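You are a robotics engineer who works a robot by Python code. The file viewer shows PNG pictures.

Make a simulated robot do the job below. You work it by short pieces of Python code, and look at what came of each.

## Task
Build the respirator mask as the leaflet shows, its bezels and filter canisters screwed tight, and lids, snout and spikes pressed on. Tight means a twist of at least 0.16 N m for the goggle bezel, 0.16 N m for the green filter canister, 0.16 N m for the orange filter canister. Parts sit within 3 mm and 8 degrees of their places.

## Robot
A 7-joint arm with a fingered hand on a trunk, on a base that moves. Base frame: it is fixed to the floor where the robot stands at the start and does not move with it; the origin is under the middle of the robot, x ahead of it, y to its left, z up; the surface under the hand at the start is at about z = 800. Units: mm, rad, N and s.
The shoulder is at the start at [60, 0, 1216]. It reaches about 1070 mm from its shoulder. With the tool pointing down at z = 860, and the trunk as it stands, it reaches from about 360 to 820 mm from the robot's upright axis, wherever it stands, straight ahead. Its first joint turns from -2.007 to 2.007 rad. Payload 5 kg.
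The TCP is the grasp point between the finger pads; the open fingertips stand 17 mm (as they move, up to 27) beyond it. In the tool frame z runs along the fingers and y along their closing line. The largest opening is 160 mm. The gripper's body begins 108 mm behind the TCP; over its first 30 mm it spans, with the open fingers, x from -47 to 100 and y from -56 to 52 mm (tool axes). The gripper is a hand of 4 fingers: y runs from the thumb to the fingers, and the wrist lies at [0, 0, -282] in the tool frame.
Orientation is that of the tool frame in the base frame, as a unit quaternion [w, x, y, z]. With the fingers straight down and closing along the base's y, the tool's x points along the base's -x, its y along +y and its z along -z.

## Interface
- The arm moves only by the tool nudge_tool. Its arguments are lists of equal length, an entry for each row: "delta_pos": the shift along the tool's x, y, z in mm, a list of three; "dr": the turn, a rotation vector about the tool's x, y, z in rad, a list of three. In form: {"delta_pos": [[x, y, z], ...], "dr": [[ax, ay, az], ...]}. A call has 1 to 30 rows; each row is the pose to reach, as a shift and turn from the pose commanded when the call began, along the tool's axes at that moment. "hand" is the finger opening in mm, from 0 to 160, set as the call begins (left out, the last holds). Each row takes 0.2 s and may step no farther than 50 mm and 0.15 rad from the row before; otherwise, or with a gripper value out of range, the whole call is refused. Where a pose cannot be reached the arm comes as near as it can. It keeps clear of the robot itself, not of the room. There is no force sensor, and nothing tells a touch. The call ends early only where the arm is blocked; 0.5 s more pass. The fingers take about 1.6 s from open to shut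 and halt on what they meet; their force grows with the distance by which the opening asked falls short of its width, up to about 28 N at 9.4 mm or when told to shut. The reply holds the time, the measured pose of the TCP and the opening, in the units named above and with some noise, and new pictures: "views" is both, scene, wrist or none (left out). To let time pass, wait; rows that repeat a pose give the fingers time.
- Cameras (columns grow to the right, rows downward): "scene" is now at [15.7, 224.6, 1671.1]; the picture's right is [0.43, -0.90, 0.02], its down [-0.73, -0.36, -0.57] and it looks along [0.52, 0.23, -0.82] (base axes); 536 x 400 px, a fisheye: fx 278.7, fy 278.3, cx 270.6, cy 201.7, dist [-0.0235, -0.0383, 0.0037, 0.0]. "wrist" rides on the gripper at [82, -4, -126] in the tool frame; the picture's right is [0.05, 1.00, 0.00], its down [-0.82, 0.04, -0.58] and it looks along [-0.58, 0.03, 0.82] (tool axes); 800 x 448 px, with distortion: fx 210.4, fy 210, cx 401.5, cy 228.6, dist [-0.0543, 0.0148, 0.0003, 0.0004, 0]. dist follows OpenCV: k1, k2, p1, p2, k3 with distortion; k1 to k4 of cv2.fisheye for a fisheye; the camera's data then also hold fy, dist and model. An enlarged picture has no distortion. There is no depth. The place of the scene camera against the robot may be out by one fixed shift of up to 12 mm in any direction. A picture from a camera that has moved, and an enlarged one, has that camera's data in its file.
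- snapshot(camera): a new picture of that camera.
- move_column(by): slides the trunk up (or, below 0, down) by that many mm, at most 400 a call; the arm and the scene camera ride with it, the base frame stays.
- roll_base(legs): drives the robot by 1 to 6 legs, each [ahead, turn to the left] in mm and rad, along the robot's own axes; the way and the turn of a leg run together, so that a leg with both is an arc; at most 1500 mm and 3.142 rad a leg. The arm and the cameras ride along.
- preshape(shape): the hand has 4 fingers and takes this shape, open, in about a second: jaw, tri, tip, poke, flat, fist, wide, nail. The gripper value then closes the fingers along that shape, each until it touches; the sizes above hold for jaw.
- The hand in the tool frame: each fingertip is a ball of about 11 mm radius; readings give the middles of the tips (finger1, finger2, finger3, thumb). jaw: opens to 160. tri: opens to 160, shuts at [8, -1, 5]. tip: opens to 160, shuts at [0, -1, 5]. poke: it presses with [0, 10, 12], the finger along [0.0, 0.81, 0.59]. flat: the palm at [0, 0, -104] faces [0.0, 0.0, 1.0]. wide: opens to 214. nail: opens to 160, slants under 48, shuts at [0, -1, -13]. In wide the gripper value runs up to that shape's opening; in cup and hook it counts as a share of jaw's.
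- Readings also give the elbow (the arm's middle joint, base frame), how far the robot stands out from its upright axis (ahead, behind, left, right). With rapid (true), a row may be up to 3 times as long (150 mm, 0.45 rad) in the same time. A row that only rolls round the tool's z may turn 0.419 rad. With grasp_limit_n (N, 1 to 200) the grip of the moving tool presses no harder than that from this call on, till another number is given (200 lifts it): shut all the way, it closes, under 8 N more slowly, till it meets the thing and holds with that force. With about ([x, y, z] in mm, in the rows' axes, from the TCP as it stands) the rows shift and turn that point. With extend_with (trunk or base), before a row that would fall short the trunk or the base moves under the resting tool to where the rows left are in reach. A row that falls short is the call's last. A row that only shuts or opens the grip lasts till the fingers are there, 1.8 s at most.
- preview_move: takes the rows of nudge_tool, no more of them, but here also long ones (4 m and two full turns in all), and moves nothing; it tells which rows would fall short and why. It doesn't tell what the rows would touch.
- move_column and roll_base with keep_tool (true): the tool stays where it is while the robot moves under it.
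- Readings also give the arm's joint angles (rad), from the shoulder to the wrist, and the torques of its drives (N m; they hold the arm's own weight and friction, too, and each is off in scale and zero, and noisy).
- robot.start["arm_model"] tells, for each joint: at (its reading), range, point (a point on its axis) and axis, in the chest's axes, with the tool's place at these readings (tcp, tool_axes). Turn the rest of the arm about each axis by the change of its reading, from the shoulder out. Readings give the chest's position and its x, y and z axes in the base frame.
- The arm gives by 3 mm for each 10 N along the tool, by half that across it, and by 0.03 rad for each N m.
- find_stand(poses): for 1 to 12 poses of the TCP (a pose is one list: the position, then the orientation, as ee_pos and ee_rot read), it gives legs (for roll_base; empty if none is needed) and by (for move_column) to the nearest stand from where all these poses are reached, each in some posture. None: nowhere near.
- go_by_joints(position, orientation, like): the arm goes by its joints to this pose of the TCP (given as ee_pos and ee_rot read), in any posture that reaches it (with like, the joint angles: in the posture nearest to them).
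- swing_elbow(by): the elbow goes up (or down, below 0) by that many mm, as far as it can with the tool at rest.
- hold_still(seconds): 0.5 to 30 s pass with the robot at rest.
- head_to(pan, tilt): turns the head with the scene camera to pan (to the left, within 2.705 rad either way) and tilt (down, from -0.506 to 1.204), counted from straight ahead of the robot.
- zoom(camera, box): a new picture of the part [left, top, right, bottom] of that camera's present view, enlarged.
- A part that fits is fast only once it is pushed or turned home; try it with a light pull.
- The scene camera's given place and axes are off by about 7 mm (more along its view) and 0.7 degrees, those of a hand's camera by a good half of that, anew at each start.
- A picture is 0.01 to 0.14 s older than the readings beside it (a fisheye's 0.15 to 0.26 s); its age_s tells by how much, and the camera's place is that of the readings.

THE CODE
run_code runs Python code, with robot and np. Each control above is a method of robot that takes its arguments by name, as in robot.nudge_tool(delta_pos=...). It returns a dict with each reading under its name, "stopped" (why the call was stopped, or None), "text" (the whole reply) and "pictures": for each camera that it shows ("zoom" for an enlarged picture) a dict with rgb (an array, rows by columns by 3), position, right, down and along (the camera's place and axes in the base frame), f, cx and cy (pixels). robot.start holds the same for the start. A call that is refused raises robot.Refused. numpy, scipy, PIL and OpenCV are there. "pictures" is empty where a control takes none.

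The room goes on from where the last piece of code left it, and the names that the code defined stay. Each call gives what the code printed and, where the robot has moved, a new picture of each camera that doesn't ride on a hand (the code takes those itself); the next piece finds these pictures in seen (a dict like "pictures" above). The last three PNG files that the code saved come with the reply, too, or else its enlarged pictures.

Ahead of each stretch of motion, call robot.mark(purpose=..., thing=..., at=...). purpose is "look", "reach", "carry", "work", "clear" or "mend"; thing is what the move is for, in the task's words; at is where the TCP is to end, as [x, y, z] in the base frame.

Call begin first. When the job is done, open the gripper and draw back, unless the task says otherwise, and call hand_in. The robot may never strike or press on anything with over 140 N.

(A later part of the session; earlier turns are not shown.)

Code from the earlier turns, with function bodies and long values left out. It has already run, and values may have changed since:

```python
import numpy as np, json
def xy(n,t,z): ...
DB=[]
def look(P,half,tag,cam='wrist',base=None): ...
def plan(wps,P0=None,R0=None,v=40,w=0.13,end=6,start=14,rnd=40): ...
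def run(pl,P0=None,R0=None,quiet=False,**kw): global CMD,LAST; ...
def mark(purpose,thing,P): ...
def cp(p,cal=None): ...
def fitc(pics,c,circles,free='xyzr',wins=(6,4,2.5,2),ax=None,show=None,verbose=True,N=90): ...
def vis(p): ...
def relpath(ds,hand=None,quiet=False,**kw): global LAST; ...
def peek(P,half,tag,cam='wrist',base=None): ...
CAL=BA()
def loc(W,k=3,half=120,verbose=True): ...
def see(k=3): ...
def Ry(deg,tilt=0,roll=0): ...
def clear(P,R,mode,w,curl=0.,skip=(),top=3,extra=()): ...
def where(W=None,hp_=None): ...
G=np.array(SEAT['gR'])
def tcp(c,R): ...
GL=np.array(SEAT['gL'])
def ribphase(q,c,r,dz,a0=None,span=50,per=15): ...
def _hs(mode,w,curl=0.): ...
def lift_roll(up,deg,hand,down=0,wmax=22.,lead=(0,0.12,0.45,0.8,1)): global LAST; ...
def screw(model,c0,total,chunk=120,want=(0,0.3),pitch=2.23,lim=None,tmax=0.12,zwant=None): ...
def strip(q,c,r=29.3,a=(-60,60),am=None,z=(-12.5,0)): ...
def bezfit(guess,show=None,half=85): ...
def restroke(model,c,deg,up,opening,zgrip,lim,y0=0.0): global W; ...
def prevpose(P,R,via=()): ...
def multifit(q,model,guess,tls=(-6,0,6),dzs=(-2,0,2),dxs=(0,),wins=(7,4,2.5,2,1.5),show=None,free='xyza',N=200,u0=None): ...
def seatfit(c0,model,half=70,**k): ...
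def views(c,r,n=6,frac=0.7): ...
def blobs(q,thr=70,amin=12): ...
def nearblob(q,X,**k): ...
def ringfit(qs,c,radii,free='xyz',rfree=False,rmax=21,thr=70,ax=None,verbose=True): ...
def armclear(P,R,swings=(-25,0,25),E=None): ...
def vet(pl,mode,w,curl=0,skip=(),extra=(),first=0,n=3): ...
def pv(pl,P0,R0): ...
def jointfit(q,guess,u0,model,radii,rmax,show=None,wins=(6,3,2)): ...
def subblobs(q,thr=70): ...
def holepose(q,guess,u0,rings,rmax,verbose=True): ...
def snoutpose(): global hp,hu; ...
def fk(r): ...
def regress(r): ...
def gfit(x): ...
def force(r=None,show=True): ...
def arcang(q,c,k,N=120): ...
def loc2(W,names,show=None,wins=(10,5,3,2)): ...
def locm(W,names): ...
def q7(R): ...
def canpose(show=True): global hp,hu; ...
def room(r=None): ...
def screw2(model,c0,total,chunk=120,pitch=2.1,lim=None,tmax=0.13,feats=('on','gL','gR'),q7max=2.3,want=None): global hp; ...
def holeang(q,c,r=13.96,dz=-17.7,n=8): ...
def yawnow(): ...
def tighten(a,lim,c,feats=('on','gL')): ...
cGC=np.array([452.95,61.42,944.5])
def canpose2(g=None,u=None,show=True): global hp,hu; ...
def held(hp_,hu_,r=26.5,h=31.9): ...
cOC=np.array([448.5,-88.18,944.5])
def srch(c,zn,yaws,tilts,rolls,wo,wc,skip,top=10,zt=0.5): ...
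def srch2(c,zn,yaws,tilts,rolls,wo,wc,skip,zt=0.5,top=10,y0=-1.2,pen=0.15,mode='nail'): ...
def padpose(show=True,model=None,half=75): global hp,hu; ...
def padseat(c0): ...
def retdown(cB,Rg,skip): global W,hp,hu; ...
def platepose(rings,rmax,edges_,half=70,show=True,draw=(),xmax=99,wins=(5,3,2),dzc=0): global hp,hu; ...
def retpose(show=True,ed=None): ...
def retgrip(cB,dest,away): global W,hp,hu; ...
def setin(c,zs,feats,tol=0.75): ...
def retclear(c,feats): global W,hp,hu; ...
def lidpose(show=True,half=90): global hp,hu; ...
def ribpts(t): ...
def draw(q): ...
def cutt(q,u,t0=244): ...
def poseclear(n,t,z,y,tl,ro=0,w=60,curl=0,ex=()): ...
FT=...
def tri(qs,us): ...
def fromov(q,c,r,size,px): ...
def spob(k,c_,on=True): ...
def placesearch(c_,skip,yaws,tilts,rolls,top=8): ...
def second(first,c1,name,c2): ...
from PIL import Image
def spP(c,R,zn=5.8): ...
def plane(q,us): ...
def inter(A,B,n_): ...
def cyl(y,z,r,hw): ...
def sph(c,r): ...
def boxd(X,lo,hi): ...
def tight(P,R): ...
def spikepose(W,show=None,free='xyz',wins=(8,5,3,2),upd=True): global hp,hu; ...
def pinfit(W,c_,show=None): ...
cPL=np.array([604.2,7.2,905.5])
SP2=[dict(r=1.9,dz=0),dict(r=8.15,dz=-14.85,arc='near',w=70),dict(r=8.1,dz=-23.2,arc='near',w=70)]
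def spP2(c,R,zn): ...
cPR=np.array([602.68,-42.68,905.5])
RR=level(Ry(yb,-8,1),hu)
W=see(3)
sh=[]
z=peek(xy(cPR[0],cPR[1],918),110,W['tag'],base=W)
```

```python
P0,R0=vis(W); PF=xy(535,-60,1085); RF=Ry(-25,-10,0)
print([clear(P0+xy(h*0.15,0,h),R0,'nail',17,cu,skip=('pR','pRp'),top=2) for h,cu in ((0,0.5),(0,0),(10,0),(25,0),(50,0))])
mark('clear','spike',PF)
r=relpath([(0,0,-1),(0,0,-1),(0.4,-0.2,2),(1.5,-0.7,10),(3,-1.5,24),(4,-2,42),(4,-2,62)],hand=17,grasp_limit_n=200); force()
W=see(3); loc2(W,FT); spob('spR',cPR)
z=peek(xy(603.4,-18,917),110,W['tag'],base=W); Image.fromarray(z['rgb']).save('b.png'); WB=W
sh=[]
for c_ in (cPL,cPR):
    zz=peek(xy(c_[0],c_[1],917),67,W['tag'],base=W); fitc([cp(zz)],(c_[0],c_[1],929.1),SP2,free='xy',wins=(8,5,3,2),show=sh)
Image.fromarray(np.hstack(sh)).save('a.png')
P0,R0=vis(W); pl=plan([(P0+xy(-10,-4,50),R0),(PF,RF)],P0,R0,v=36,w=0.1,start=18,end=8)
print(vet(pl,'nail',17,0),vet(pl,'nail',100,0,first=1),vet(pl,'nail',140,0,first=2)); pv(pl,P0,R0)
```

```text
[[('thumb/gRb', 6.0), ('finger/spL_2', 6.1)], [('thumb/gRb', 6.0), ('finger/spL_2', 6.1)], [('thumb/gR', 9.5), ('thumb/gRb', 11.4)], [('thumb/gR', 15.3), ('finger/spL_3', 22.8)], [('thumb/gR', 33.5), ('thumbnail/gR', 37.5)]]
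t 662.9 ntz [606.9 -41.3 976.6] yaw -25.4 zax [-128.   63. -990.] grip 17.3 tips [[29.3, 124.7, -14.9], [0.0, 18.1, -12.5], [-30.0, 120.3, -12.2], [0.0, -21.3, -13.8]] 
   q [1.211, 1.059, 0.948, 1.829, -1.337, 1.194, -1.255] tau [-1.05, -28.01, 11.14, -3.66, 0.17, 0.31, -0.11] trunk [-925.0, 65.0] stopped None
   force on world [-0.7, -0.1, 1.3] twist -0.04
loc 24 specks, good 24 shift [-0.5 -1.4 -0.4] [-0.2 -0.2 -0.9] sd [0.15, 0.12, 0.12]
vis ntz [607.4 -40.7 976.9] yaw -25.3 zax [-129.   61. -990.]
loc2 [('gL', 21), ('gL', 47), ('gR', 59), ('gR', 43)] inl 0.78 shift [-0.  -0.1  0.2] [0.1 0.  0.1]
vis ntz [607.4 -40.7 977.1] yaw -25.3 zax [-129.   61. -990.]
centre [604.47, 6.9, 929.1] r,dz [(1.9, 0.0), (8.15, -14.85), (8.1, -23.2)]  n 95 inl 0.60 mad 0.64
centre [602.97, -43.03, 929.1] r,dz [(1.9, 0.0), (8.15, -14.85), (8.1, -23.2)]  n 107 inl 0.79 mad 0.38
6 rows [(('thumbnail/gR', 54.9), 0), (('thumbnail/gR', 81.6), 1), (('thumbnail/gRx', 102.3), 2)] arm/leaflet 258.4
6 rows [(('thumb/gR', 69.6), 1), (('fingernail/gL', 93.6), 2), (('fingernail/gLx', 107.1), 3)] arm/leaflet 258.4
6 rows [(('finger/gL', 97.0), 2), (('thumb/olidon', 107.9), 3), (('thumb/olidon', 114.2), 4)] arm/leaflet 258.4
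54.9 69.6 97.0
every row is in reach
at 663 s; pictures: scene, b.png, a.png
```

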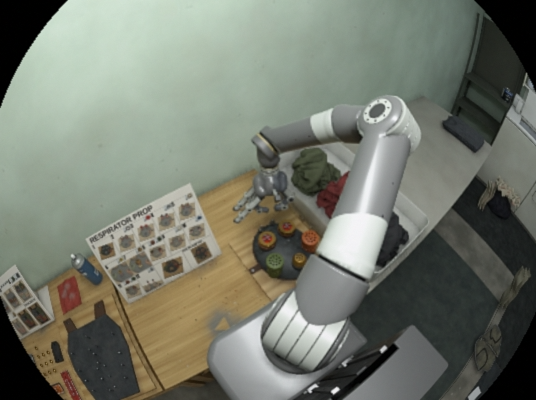

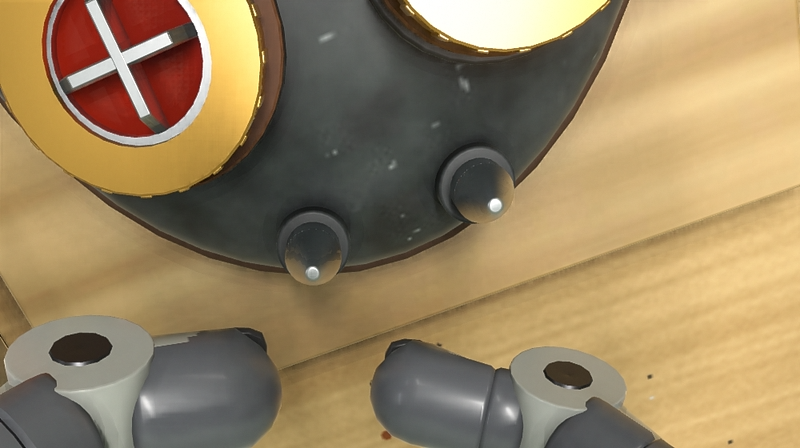

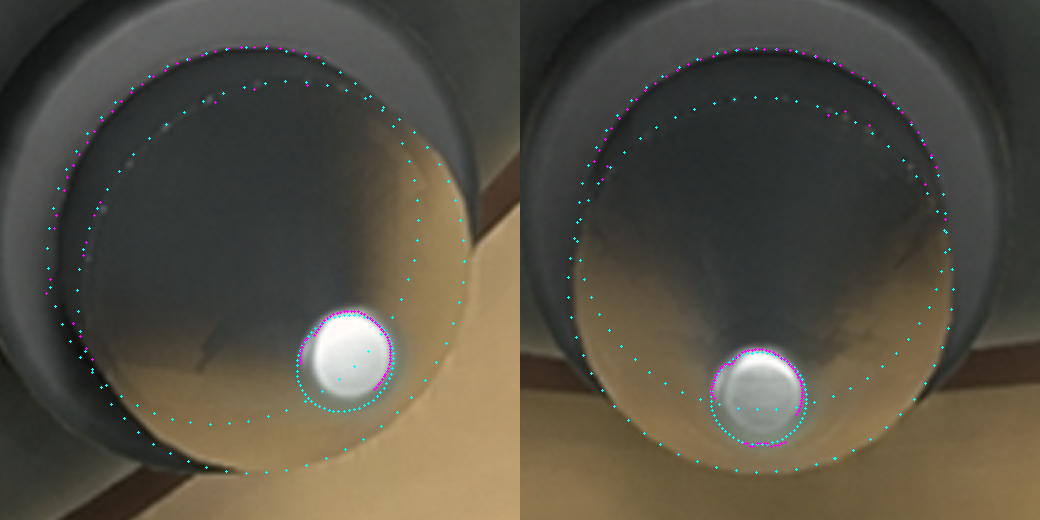

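```python
mark('clear','respirator mask',PF)
r=run(pl,P0,R0,hand=140)
W=see(3); loc2(W,FT)
z=peek(xy(505,-14,930),230,W['tag'],base=W); Image.fromarray(z['rgb']).save('a.png')
p=robot.snapshot(camera='scene')['pictures']['scene']
z2=look(xy(510,-14,920),48,'fin',cam='scene',base=p); DB.pop()
z3=robot.zoom(camera='scene',box=[85,178,225,305])['pictures']['zoom']
Image.fromarray(z2['rgb']).resize((800,800),Image.LANCZOS).save('b.png')
Image.fromarray(z3['rgb']).resize((1072,int(1072*z3['rgb'].shape[0]/z3['rgb'].shape[1])),Image.LANCZOS).save('c.png')
```

```text
t 664.6 ntz [ 533.8  -64.2 1085.4] yaw -25.1 zax [-157.   75. -985.] grip 138.1 tips [[29.3, 124.0, -13.9], [0.4, 80.5, 5.9], [-30.3, 125.0, -15.3], [-0.6, -83.2, 4.2]] 
   q [1.468, 0.829, 1.11, 1.967, -1.201, 1.326, -1.47] tau [-1.41, -22.81, 10.04, -5.56, 0.09, 0.4, -0.07] trunk [-925.0, 65.0] stopped None
loc 65 specks, good 65 shift [ 0.2  0.3 -0.8] [-1.2  0.4 -0.4] sd [0.13, 0.06, 0.07]
vis ntz [ 534.7  -63.5 1085.1] yaw -25.0 zax [-158.   75. -985.]
loc2 [('gL', 46), ('gL', 44), ('gR', 43), ('gR', 39)] inl 0.50 shift [-0.4 -0.   0.1] [ 0.1  0.6 -0.6]
vis ntz [ 534.2  -63.5 1085.1] yaw -25.0 zax [-158.   76. -985.]
at 665 s; pictures: scene, a.png, b.png, c.png
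```

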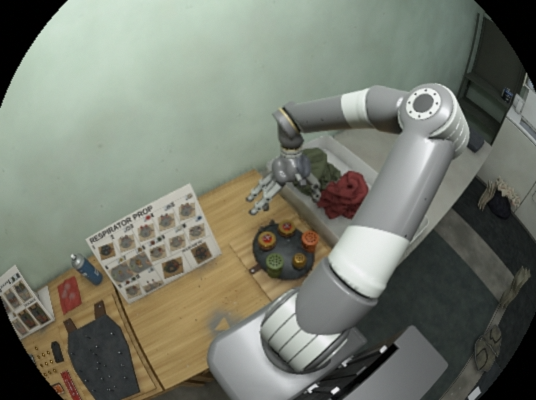

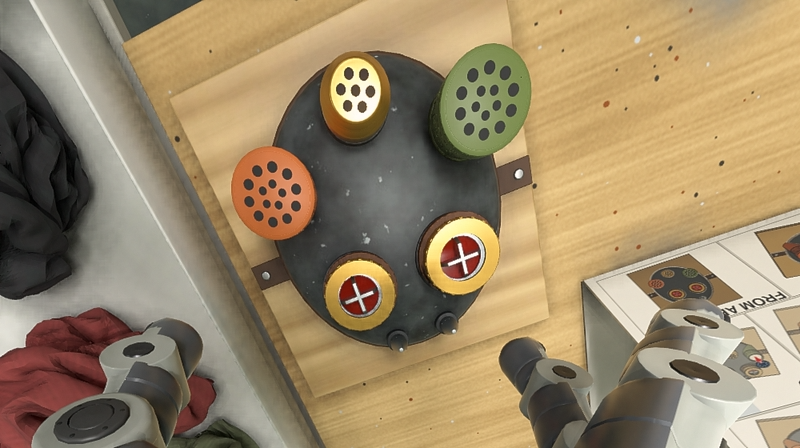

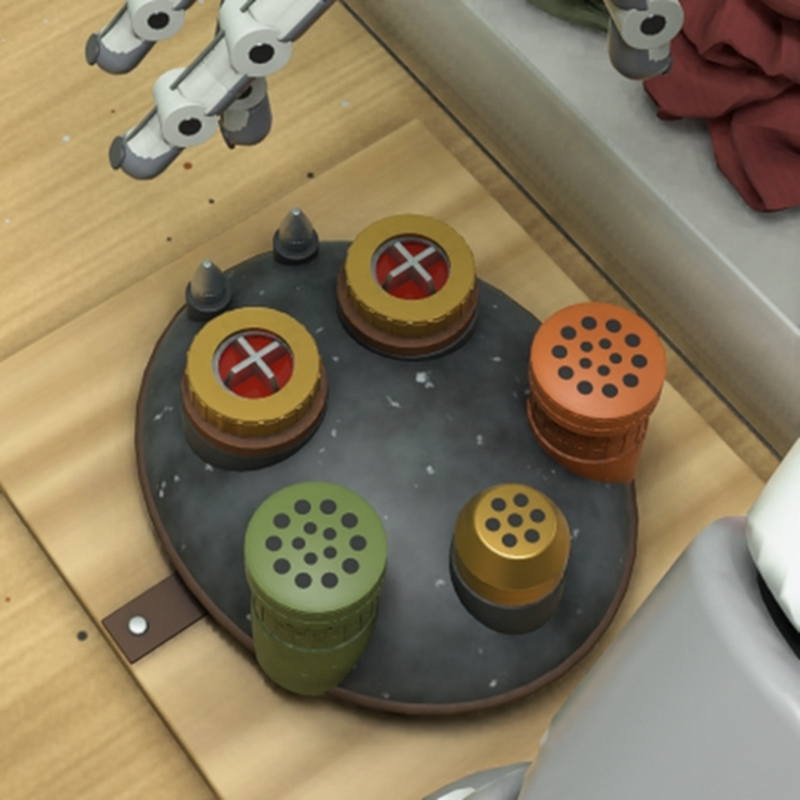

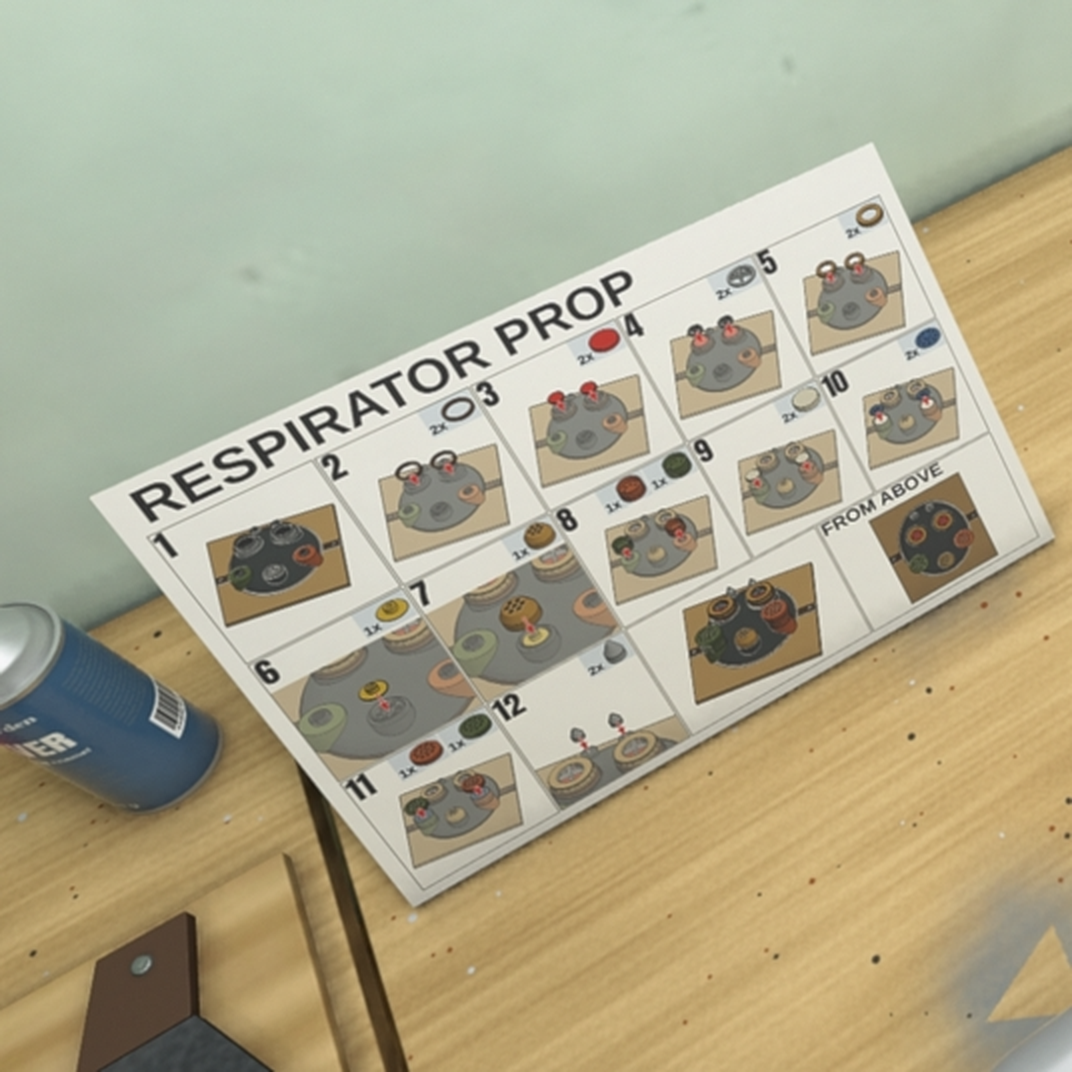

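```python
sh=[]; CAL['C'].pop(W['tag'],None); loc(W,3)
for nm,c_,r_ in (('green lid',(cGC[0],cGC[1],956.5),28.3),('orange lid',(cOC[0],cOC[1],956.5),28.3),('snout',(414.8,-12.2,948.8),13.0),('bezel L',(GL[0],GL[1],944),17.5),('bezel R',(G[0],G[1],944),17.5),('spike L',(cPL[0],cPL[1],929.1),1.8),('spike R',(cPR[0],cPR[1],929.1),1.8)):
    zz=peek(xy(*c_),67,W['tag'],base=W); print(nm,np.round(c_,1).tolist(),end=' -> ')
    try: fitc([cp(zz)],c_,[dict(r=r_,dz=0)],free='xyr',wins=(12,7,4,2),show=sh)
    except Exception as e: print('no fit',e)
sh+= [np.zeros_like(sh[0])]*(8-len(sh))
Image.fromarray(np.vstack([np.hstack(sh[:4]),np.hstack(sh[4:8])])).resize((1560,780)).save('a.png')
s0=robot.start['pictures']['scene']['rgb']; s1=robot.snapshot(camera='scene')['pictures']['scene']['rgb']
Image.fromarray(np.hstack([s0,s1])).resize((1608,600),Image.LANCZOS).save('b.png')
```

```text
loc 65 specks, good 65 shift [ 0.2  0.3 -0.8] [-1.2  0.4 -0.4] sd [0.13, 0.06, 0.07]
green lid [453.0, 61.4, 956.5] -> centre [453.27, 60.97, 956.5] r,dz [(28.64, 0.0)]  n 89 inl 0.99 mad 0.23
orange lid [448.5, -88.2, 956.5] -> centre [448.89, -87.93, 956.5] r,dz [(28.67, 0.0)]  n 89 inl 0.99 mad 0.15
snout [414.8, -12.2, 948.8] -> centre [414.99, -12.23, 948.8] r,dz [(12.55, 0.0)]  n 29 inl 0.62 mad 0.51
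bezel L [541.8, 26.9, 944.0] -> centre [542.12, 27.04, 944.0] r,dz [(17.89, 0.0)]  n 80 inl 0.86 mad 0.14
bezel R [539.3, -58.9, 944.0] -> centre [538.36, -59.42, 944.0] r,dz [(16.17, 0.0)]  n 90 inl 1.00 mad 0.09
spike L [604.2, 7.2, 929.1] -> centre [604.24, 7.18, 929.1] r,dz [(1.64, 0.0)]  n 90 inl 1.00 mad 0.23
spike R [602.7, -42.7, 929.1] -> centre [602.86, -42.8, 929.1] r,dz [(1.71, 0.0)]  n 80 inl 0.95 mad 0.21
at 665 s; pictures: a.png, b.png
```

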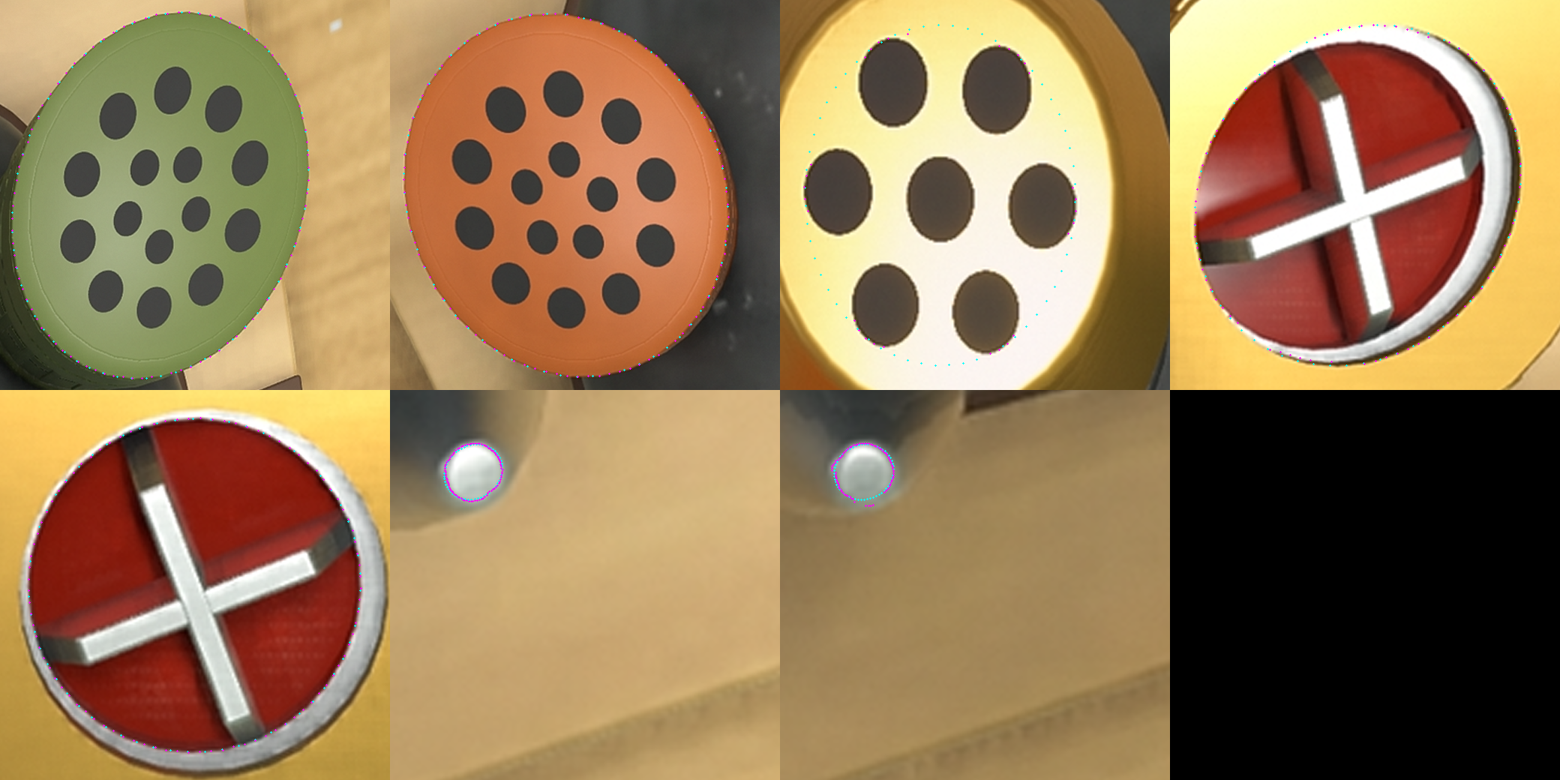

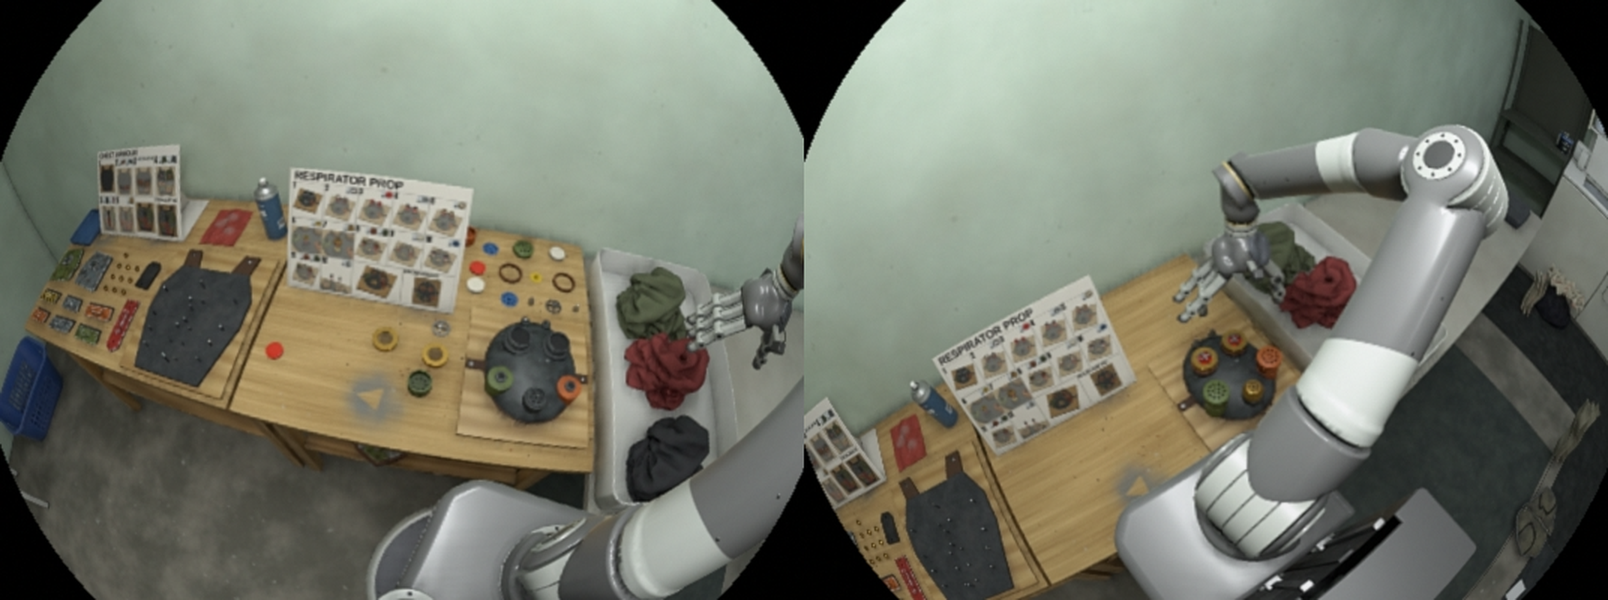

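Request:
hand_in()

```text
Handed in.
```

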